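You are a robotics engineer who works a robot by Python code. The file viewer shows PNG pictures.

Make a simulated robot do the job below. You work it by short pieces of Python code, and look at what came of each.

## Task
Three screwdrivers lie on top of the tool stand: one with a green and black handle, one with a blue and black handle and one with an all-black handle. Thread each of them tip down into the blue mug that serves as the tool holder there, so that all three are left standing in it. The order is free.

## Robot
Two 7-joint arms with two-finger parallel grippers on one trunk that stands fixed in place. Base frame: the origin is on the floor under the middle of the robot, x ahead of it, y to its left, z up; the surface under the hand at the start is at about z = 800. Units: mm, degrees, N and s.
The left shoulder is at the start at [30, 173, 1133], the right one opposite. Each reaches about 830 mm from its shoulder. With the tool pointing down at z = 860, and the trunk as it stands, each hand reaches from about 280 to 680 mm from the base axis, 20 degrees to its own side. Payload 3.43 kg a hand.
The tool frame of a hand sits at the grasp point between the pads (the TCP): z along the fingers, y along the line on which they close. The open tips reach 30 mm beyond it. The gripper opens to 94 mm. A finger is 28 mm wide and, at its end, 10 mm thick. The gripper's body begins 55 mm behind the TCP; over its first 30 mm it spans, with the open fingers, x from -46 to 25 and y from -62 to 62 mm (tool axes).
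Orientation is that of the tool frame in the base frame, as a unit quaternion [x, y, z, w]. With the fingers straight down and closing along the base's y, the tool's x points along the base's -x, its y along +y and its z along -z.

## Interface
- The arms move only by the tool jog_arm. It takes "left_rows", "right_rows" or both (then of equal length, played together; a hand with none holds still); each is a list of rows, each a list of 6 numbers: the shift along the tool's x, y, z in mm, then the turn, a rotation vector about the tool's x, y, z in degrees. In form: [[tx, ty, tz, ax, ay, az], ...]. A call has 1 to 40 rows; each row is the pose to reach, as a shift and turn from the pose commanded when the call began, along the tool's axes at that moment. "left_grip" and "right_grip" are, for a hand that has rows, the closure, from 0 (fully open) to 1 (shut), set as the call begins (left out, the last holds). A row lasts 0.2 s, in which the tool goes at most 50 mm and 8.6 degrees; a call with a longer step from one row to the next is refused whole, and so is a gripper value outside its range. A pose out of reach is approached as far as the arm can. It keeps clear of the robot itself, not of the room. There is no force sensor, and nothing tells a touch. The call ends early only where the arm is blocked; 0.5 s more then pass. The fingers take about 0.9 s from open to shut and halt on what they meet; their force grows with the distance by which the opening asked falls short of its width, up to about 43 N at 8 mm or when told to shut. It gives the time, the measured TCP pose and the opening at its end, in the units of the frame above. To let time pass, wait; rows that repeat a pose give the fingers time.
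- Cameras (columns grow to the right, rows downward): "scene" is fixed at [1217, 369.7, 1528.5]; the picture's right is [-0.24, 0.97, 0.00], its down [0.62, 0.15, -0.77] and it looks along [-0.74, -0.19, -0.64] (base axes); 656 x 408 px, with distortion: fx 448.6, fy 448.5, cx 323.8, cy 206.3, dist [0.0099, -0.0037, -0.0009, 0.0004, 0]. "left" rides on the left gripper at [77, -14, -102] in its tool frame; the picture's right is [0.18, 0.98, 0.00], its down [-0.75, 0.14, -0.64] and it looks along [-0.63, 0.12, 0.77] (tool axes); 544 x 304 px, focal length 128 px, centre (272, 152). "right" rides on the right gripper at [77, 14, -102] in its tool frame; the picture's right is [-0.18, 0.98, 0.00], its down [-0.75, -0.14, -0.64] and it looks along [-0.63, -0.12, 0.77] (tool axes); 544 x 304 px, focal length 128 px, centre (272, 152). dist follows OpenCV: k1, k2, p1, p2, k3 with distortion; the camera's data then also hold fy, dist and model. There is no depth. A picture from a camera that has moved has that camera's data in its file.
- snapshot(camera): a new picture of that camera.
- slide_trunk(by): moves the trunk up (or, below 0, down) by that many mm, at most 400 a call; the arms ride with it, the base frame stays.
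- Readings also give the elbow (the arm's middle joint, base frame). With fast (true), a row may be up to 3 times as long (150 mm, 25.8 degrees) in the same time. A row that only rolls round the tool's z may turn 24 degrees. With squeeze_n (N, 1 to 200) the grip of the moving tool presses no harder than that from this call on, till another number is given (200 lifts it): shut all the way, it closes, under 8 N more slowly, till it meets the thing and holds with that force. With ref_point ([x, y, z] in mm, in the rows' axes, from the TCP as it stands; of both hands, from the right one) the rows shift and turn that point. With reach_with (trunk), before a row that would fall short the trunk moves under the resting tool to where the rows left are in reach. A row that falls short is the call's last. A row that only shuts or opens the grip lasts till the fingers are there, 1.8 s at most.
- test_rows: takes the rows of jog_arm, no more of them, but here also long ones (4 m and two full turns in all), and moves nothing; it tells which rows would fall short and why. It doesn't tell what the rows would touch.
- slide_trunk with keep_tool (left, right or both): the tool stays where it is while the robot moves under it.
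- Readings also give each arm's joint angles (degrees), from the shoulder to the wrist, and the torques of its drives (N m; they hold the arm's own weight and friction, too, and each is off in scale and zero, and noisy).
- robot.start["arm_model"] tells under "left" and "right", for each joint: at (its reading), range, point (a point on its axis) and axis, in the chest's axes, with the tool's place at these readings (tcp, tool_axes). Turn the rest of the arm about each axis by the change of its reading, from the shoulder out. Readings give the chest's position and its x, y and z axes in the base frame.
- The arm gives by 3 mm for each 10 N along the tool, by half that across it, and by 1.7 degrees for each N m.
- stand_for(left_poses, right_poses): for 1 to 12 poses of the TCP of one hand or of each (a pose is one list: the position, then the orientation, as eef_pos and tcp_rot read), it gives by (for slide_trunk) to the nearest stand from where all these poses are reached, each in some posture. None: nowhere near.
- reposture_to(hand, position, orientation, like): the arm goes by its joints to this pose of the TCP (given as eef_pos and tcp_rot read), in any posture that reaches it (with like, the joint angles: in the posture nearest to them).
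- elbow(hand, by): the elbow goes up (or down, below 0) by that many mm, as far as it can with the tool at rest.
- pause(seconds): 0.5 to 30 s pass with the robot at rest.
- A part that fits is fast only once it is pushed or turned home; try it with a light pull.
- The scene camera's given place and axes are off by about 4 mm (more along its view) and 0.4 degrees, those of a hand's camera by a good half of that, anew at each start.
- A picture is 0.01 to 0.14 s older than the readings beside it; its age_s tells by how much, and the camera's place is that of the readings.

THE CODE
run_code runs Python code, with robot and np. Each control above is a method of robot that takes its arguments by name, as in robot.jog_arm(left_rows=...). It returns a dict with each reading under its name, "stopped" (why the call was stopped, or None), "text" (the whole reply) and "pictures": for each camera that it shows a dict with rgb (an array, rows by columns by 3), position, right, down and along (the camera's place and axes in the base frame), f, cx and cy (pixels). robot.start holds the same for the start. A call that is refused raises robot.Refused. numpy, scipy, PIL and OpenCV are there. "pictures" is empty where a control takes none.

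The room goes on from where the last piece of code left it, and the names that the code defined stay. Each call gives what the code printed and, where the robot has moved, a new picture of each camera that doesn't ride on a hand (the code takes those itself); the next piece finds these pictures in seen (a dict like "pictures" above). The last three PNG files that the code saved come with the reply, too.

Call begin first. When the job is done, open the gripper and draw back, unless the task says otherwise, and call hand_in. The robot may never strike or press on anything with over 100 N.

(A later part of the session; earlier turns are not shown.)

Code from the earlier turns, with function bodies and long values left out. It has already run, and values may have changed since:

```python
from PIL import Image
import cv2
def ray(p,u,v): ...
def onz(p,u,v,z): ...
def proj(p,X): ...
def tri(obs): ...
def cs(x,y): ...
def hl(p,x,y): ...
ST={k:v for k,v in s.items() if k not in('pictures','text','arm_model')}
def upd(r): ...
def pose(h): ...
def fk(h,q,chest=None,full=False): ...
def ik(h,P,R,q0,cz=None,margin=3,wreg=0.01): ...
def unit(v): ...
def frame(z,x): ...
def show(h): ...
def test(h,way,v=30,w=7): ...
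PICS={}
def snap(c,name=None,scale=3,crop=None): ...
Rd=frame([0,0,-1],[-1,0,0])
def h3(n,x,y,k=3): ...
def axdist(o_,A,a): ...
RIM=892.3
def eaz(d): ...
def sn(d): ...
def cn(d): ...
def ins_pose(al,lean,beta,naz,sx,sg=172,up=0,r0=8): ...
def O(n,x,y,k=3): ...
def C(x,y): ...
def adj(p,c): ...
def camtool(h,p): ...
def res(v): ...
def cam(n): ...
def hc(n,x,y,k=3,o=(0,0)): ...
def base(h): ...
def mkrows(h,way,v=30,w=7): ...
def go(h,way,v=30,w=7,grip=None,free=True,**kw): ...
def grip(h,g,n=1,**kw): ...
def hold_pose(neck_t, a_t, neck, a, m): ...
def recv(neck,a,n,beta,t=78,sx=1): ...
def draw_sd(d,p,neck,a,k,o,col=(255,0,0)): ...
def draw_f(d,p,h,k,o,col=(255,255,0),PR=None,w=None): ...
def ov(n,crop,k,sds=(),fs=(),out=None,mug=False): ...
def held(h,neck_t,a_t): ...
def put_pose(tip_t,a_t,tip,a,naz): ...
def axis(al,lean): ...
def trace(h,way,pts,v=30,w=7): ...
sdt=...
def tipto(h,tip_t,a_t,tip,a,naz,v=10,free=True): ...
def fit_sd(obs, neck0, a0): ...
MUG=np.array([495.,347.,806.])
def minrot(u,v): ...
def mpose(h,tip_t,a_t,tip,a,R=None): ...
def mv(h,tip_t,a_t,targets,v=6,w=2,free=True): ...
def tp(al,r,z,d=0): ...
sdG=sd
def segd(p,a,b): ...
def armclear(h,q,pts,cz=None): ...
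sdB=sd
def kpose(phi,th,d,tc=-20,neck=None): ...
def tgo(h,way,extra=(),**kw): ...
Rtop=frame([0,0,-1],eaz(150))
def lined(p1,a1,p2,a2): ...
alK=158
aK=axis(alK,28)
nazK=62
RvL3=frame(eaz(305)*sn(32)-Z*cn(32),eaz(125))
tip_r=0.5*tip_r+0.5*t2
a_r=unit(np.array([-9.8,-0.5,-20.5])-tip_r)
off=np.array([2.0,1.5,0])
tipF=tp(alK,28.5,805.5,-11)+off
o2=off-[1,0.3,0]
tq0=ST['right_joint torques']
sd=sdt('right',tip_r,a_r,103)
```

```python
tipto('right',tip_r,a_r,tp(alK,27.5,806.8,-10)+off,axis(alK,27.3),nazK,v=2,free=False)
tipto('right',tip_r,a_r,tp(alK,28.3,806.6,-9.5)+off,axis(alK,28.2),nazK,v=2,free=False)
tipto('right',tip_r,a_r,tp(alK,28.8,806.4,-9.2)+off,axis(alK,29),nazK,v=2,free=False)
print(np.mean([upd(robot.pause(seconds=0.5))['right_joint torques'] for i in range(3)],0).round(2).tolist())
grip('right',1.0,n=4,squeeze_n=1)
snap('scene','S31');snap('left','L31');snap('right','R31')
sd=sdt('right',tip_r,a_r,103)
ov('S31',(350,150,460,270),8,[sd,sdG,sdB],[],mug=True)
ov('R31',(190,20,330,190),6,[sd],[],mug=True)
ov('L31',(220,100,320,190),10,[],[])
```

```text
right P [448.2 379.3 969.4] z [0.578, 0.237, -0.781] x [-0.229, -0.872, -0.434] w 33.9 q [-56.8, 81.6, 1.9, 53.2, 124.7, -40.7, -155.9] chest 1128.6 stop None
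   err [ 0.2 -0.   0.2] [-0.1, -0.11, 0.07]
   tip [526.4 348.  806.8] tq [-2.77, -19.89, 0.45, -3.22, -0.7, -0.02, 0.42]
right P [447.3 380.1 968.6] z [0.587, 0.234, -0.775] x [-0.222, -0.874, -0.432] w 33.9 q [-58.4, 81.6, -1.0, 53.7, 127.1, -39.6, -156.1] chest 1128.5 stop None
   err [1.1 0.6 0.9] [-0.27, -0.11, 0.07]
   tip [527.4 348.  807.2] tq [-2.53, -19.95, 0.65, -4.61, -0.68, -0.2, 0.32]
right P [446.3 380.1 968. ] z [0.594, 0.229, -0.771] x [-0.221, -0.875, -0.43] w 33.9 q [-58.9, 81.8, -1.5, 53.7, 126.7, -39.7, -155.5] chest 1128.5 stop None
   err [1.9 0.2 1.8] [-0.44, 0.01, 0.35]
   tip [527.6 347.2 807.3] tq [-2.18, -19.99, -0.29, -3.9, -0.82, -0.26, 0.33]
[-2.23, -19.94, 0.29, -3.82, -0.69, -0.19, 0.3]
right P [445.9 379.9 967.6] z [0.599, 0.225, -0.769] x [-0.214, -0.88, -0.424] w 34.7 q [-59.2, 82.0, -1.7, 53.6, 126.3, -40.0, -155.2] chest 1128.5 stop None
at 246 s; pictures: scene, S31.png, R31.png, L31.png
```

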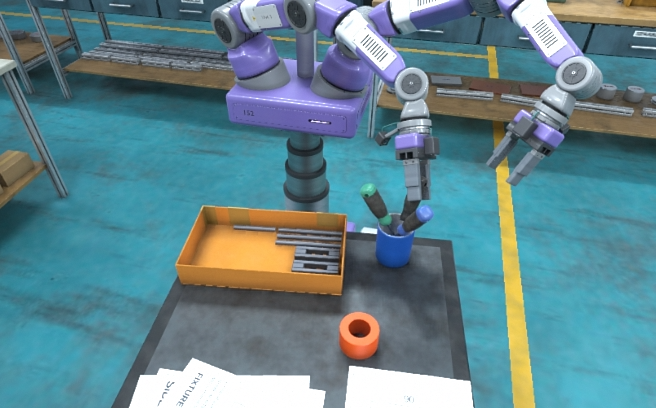

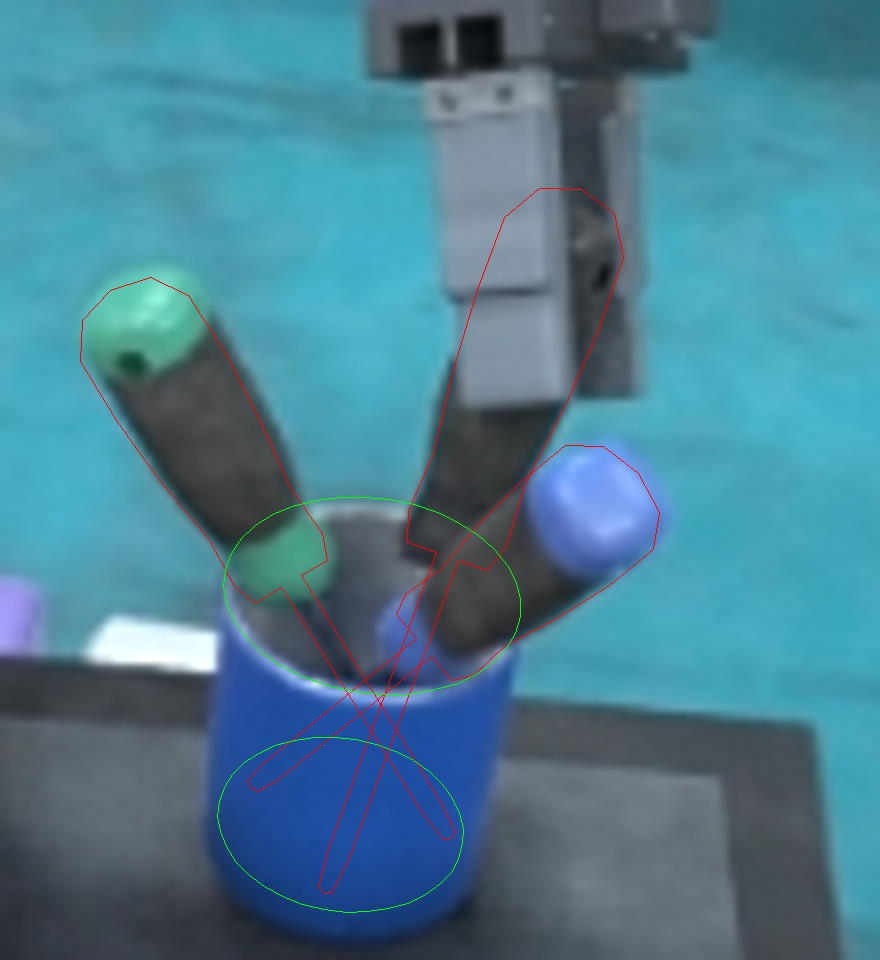

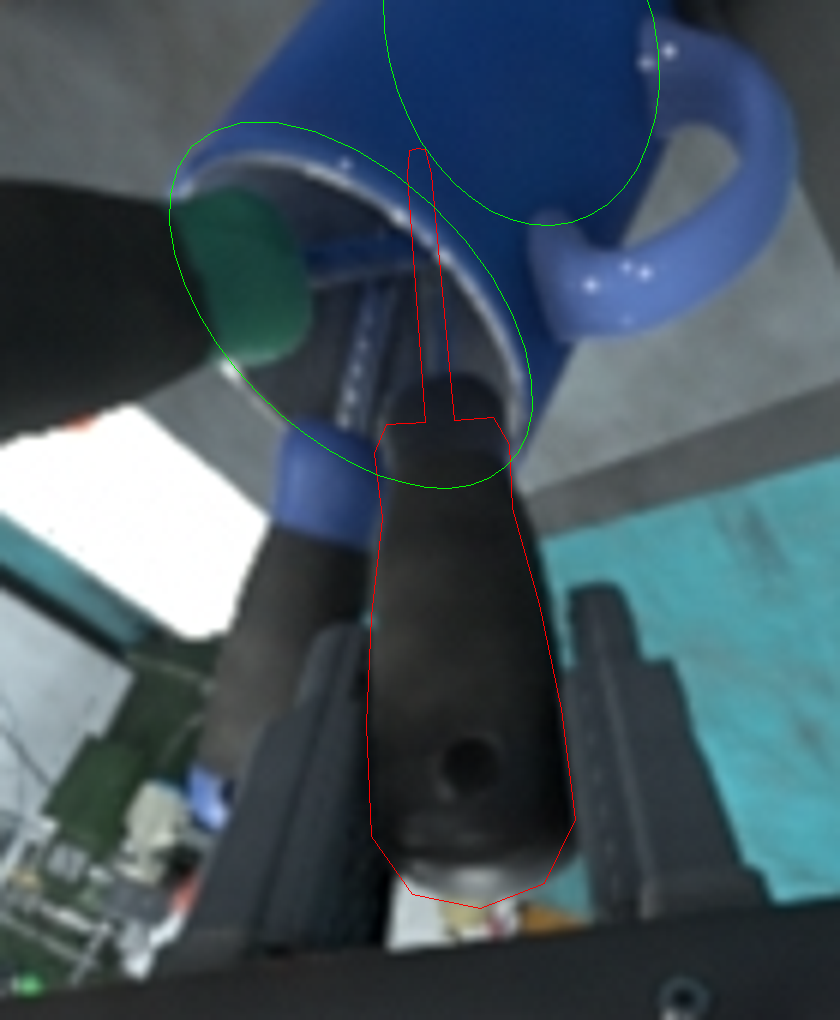

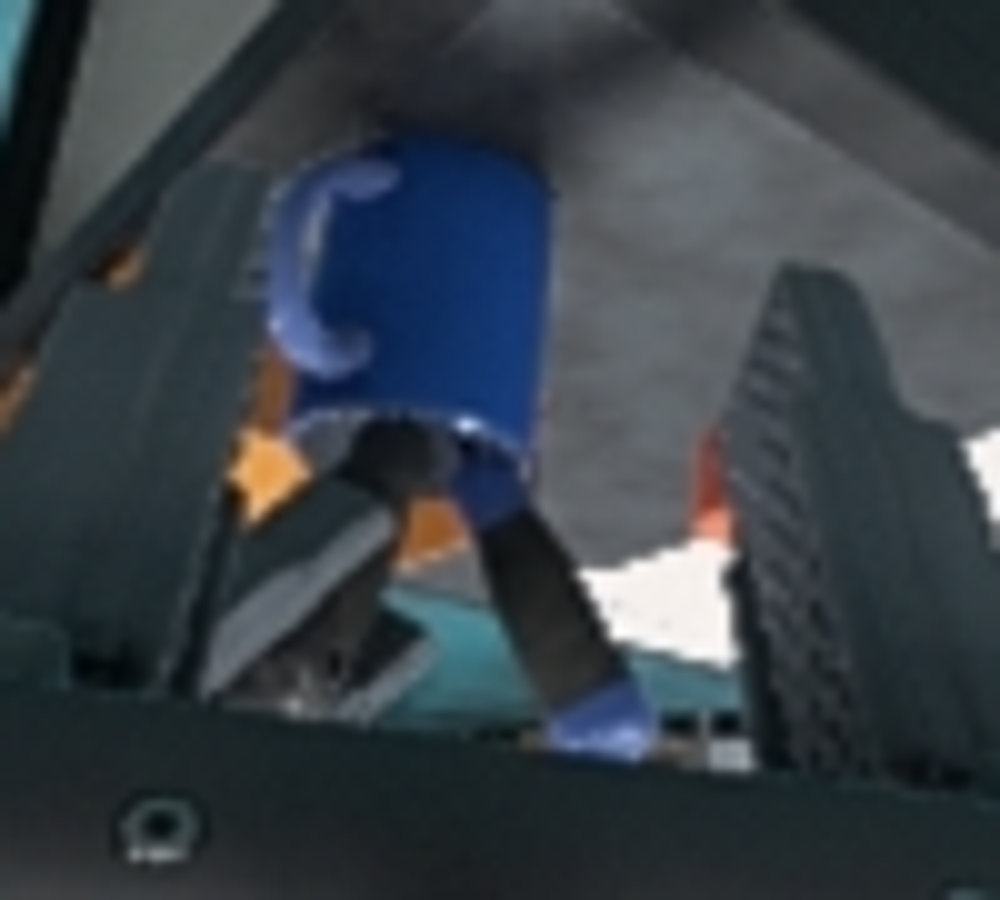

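```python
grip('right',1-41/94.)
upd(robot.pause(seconds=1.0))
snap('right','R32a');ov('R32a',(190,20,330,190),6,[sd],[])
grip('right',1-54/94.,squeeze_n=200)
upd(robot.pause(seconds=1.5))
snap('scene','S32');snap('right','R32')
ov('S32',(350,150,460,270),8,[sd,sdG,sdB],[],mug=True)
ov('R32',(190,20,330,190),6,[sd],[])
ov('R32a',(190,20,330,190),6,[sd],[])
```

```text
right P [445.4 381.3 967. ] z [0.604, 0.229, -0.764] x [-0.215, -0.876, -0.432] w 40.5 q [-59.4, 82.0, -2.0, 54.1, 125.9, -39.3, -154.3] chest 1128.5 stop None
right P [445.4 381.3 967. ] z [0.604, 0.229, -0.764] x [-0.215, -0.876, -0.432] w 53.5 q [-59.4, 82.0, -2.0, 54.1, 125.9, -39.3, -154.3] chest 1128.5 stop None
at 250 s; pictures: scene, S32.png, R32.png, R32a.png
```

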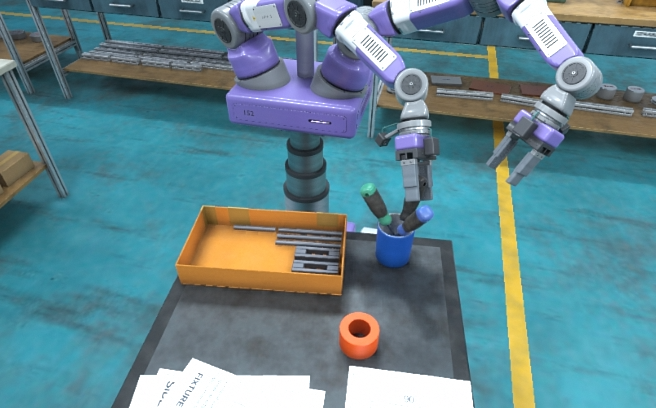

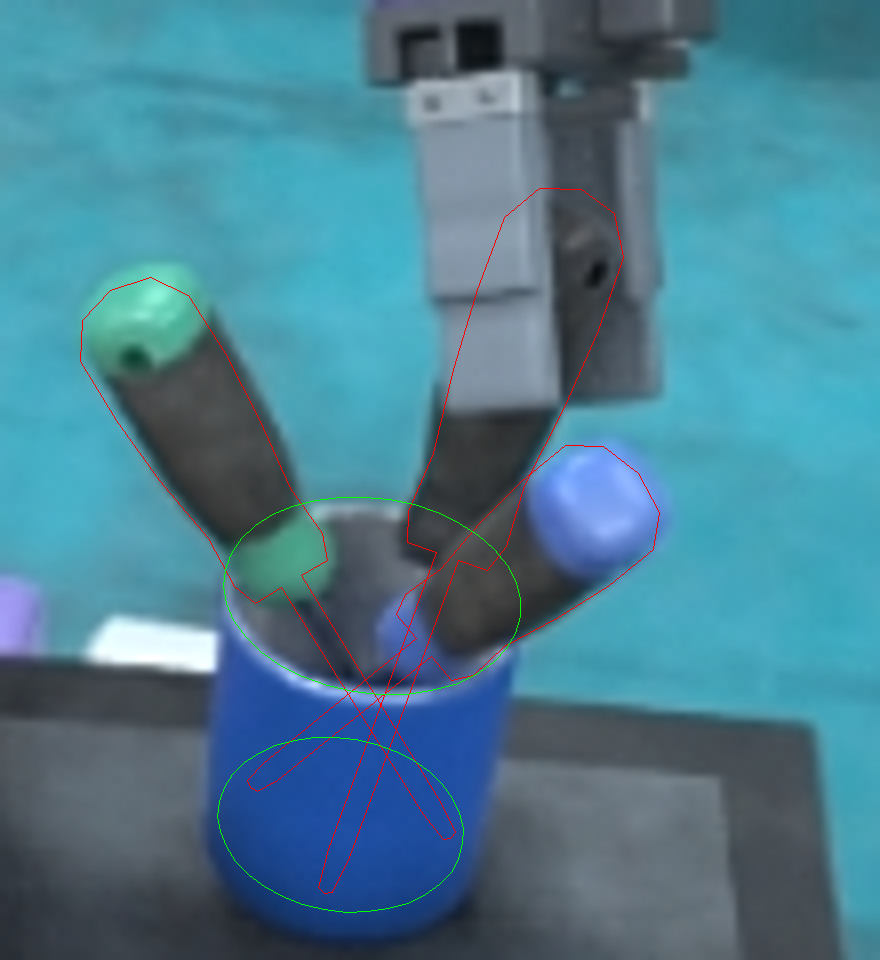

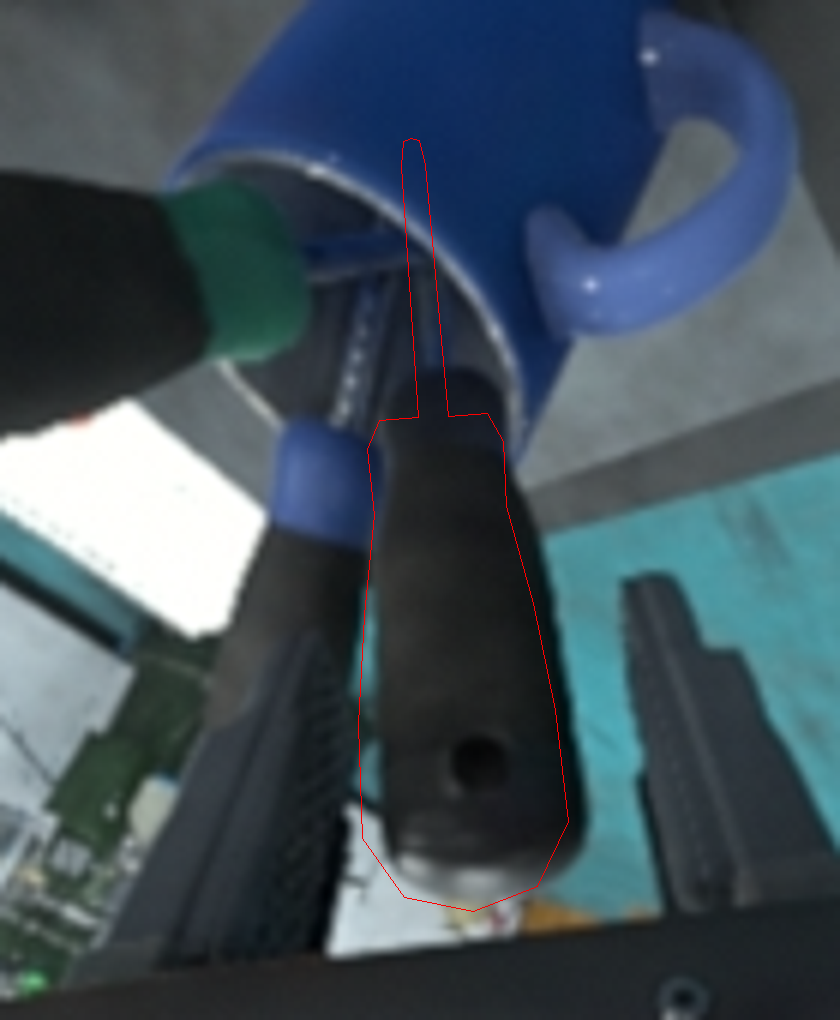

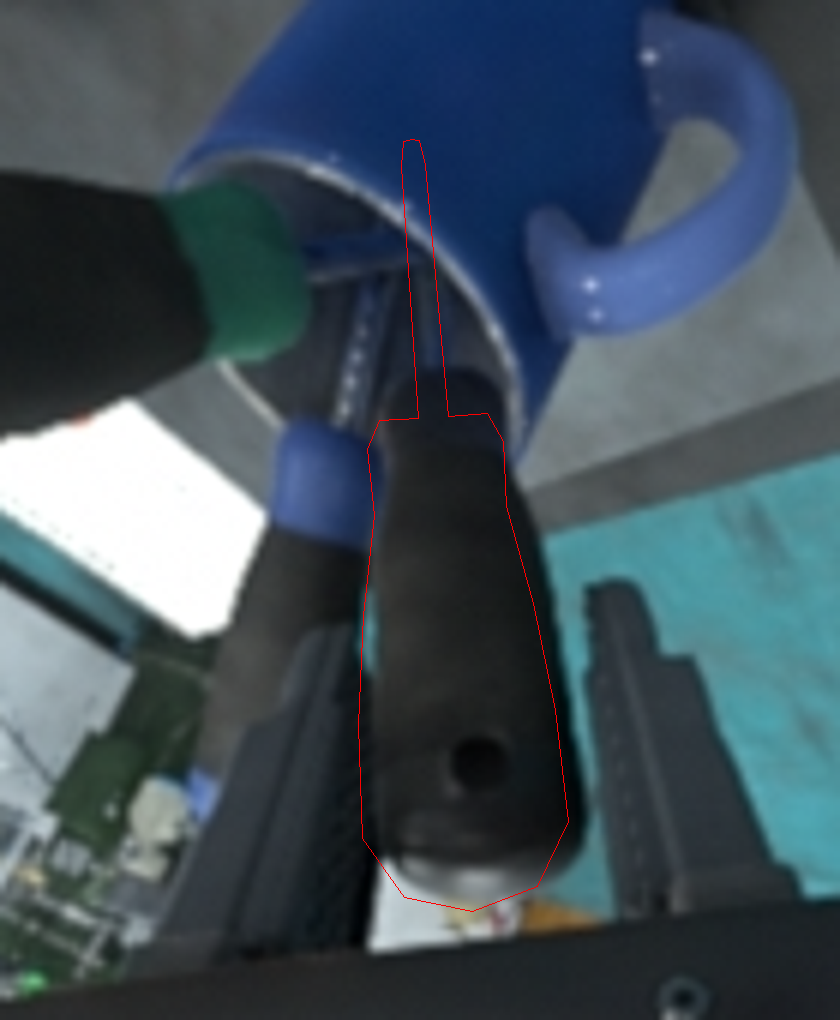

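```python
sdK=sd
P,R=base('right')
tgo('right',[(P-85*R[:,2],R)],v=10)
tgo('right',[(np.array([380,250,1110.]),R)],v=20)
grip('right',0.0)
tgo('right',[(np.array([420,20,1120.]),frame([0.35,0.15,-0.92],[-1,-0.3,0]))],v=25)
tgo('right',[(np.array([450,-170,1110.]),Rd)],v=25)
tgo('left',[([420,520,1100],RvL3),([535,345,1080],Rtop)],v=25,grip=0.0)
snap('left','L33');snap('scene','S33')
ov('L33',(200,0,360,150),7,[],[])
ov('S33',(340,150,460,280),8,[sdK,sdG,sdB],[],mug=True)
```

```text
every row is in reach
right P [ 393.9  361.  1031.6] z [0.604, 0.229, -0.764] x [-0.215, -0.876, -0.432] w 53.5 q [-64.2, 67.9, -1.6, 71.0, 123.9, -40.6, -147.8] chest 1128.5 stop None
   err [0.4 0.4 0.1] [0.24, -0.26, 0.12]
every row is in reach
right P [ 378.   249.8 1109.6] z [0.602, 0.231, -0.764] x [-0.213, -0.876, -0.433] w 53.5 q [-63.7, 43.4, -4.2, 98.3, 121.5, -36.5, -146.6] chest 1129.0 stop None
   err [-2.  -0.2 -0.4] [0.11, -0.33, 0.07]
right P [ 379.9  249.8 1108.6] z [0.596, 0.228, -0.77] x [-0.218, -0.877, -0.429] w 93.6 q [-63.1, 43.3, -3.7, 98.0, 122.2, -36.8, -147.5] chest 1129.0 stop None
every row is in reach
right P [ 421.6   18.6 1120.4] z [0.351, 0.149, -0.924] x [-0.891, -0.249, -0.379] w 93.6 q [-35.7, 19.8, -2.1, 113.3, 148.6, -39.4, -142.9] chest 1129.8 stop None
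   err [ 1.6 -1.4  0.4] [0.09, 0.04, -0.02]
every row is in reach
right P [ 451.6 -169.1 1110.9] z [-0.002, 0.004, -1.0] x [-1.0, 0.002, 0.002] w 93.6 q [7.1, 22.3, 20.6, 98.3, 150.6, -68.3, -154.6] chest 1131.0 stop None
   err [1.6 0.9 0.9] [-0.23, 0.11, 0.11]
every row is in reach
left P [ 534.4  345.6 1078.4] z [0.002, -0.001, -1.0] x [-0.865, 0.502, -0.002] w 93.5 q [27.2, 38.2, 26.6, 68.0, -37.0, 77.3, -27.6] chest 1131.0 stop None
   err [-0.6  0.6 -1.6] [-0.03, -0.11, 0.13]
at 263 s; pictures: scene, L33.png, S33.png
```

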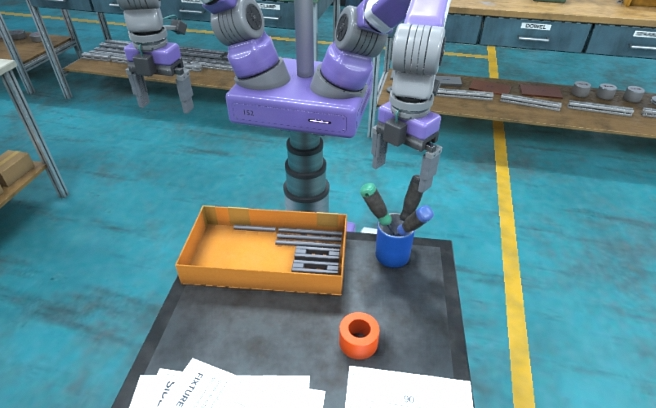

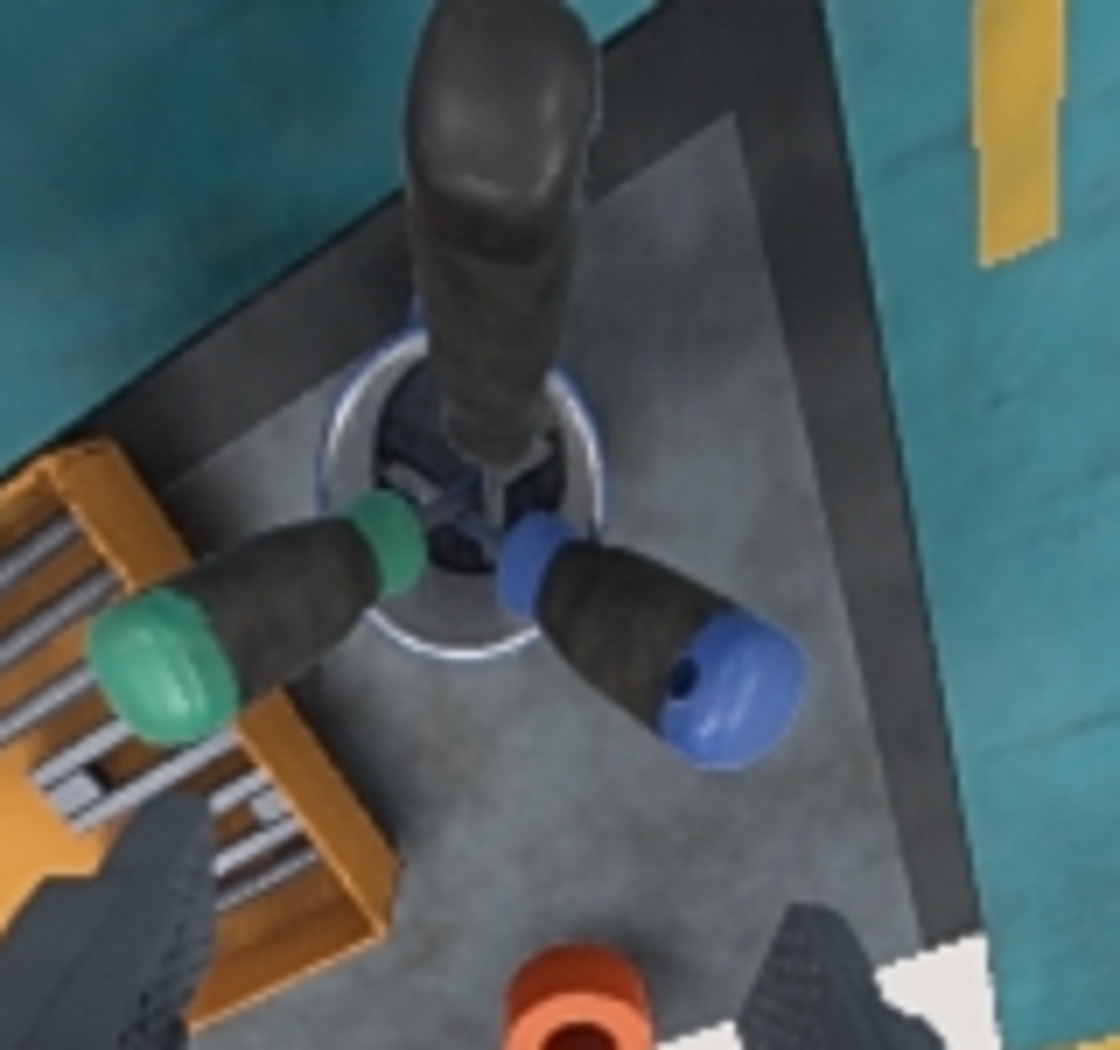

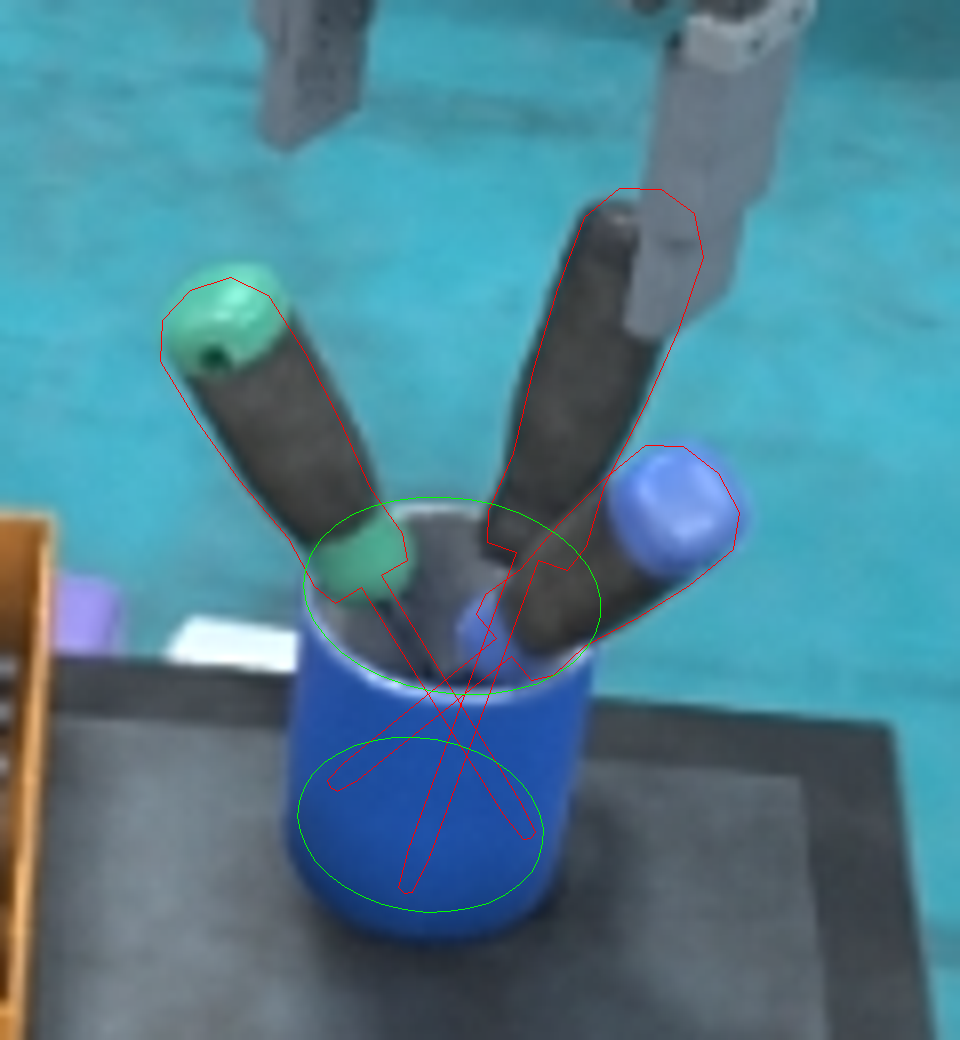

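```python
tgo('left',[([480,400,1160],Rtop),([330,480,1150],Rd)],v=25)
snap('scene','S34')
upd(robot.pause(seconds=15))
snap('scene','S35')
crop=(160,170,490,408)
ims=[Image.fromarray(PICS[n]['rgb']).crop(crop).resize((825,595),Image.BICUBIC) for n in('S0','S35')]
o_=Image.new('RGB',(1650,595));o_.paste(ims[0],(0,0));o_.paste(ims[1],(825,0));o_.save('cmp.png')
ims=[Image.fromarray(PICS[n]['rgb']).crop((345,165,450,275)).resize((735,770),Image.BICUBIC) for n in('S34','S35')]
o_=Image.new('RGB',(1470,770));o_.paste(ims[0],(0,0));o_.paste(ims[1],(735,0));o_.save('cmp2.png')
g=[cv2.cvtColor(PICS[n]['rgb'][165:275,345:450],cv2.COLOR_RGB2GRAY).astype(np.float32) for n in('S34','S35')]
print('mean change',np.abs(g[0]-g[1]).mean(),'shift',cv2.phaseCorrelate(g[0],g[1])[0])
show('left');show('right')
```

```text
every row is in reach
left P [ 330.6  479.9 1150.5] z [0.004, -0.004, -1.0] x [-1.0, -0.002, -0.004] w 93.5 q [53.4, 6.0, 20.1, 91.2, -19.3, 72.6, -29.4] chest 1129.9 stop None
   err [ 0.6 -0.1  0.5] [0.23, -0.23, -0.11]
mean change 0.89428574 shift (0.013518518171387939, 0.013673812007404251)
left P [ 330.8  479.8 1150.6] z [0.002, -0.002, -1.0] x [-1.0, -0.0, -0.002] w 93.5 q [53.3, 6.1, 20.1, 91.1, -19.4, 72.7, -29.4] chest 1129.9 stop None
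right P [ 451.4 -169.5 1111. ] z [0.0, 0.002, -1.0] x [-1.0, 0.0, 0.0] w 93.6 q [7.0, 22.2, 20.6, 98.3, 150.6, -68.4, -154.6] chest 1129.9 stop None
at 281 s; pictures: scene, S35.png, cmp.png, cmp2.png
```

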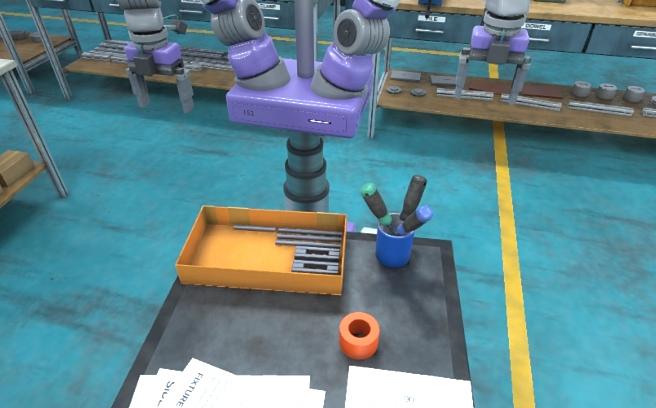

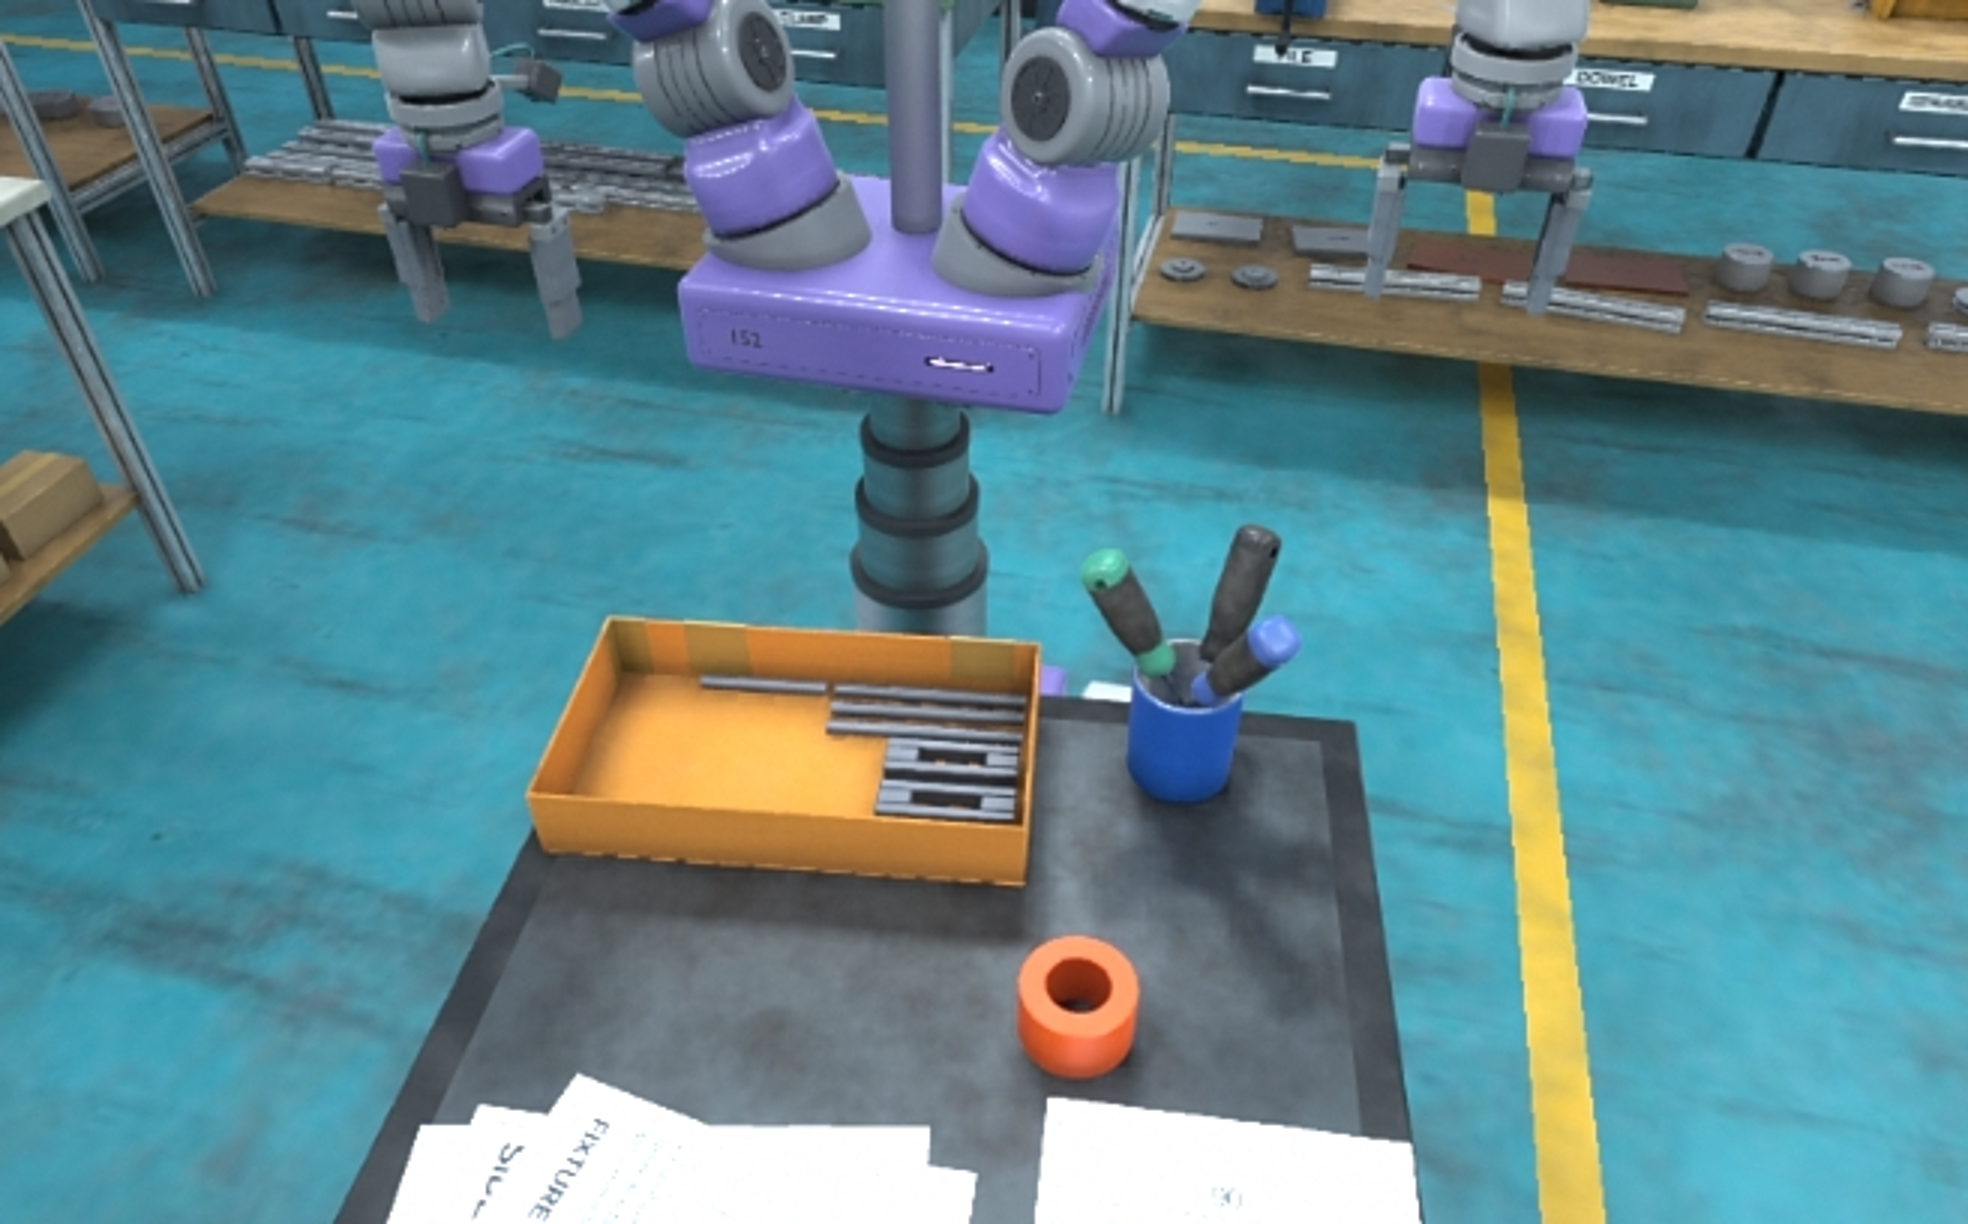

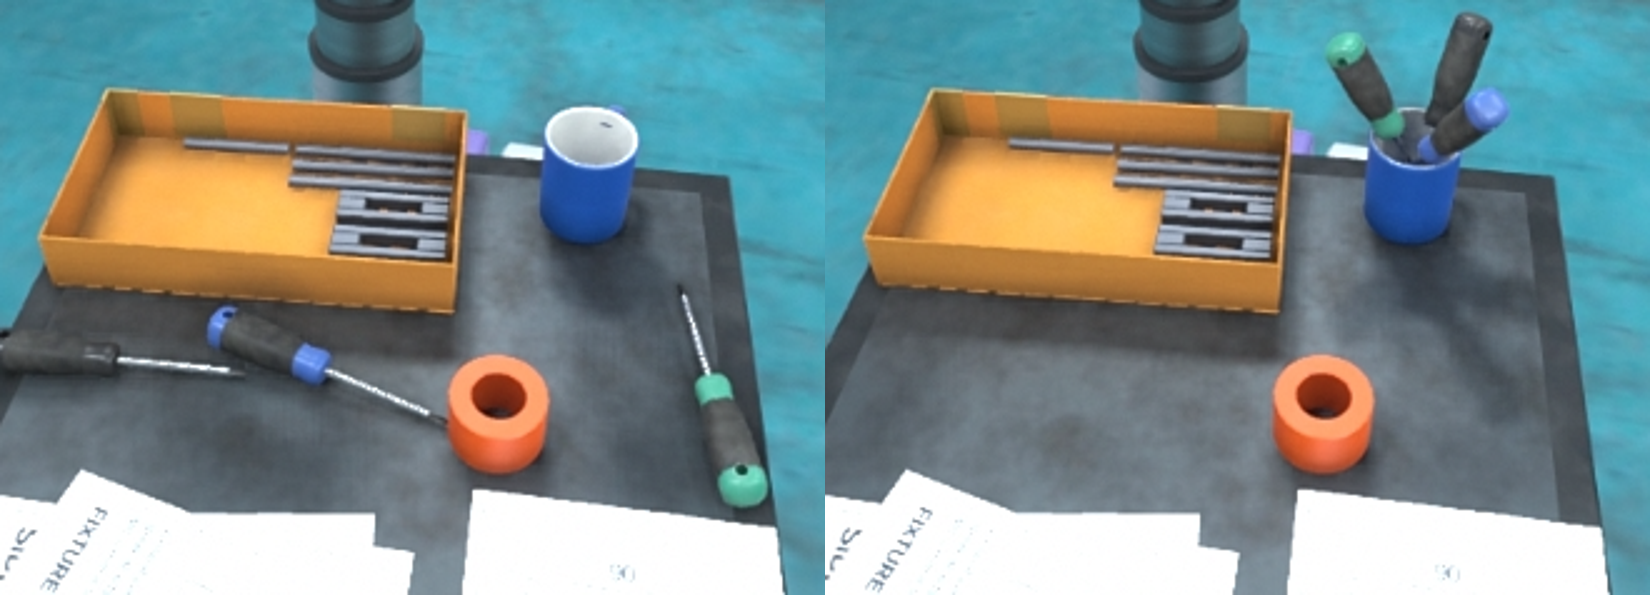

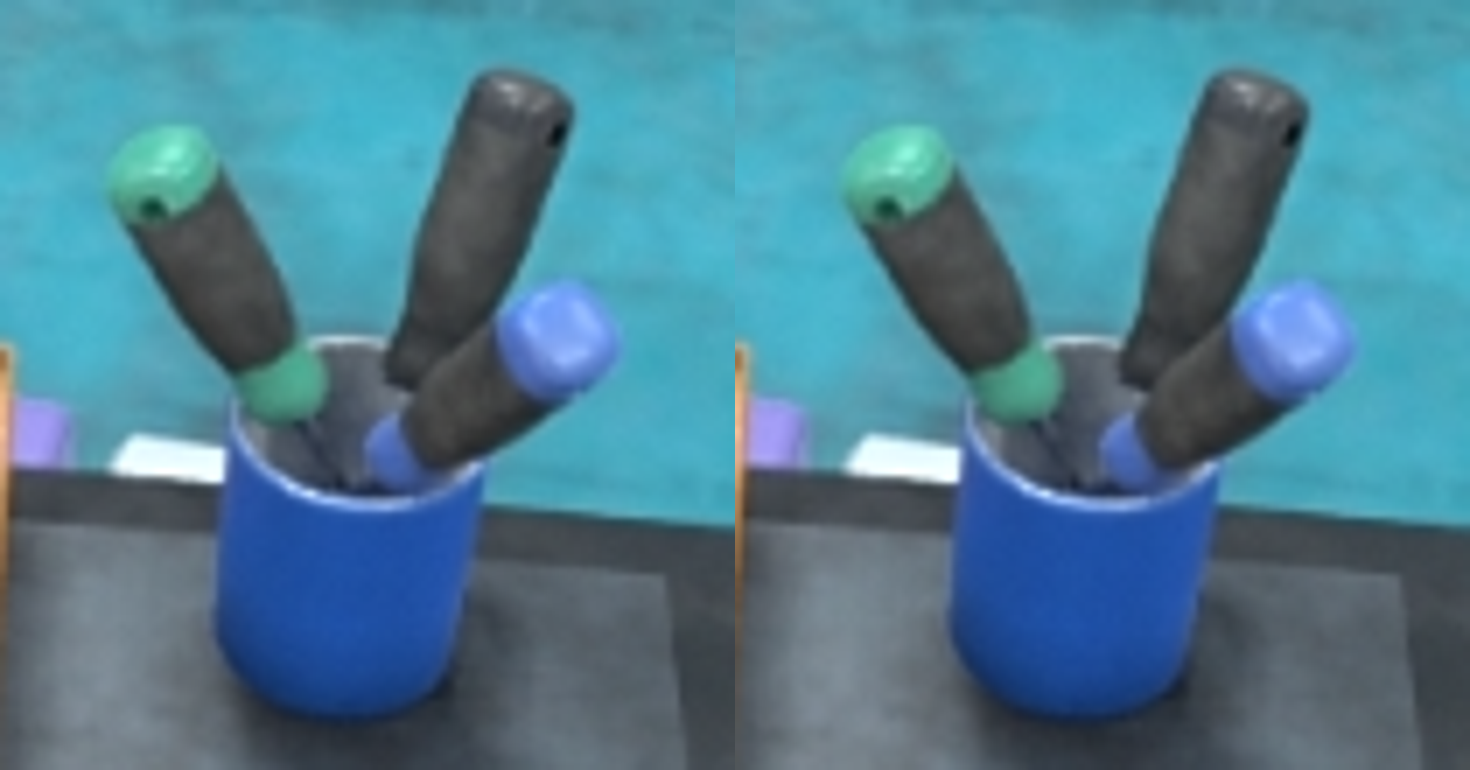

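Request:
hand_in()

```text
Handed in.
```

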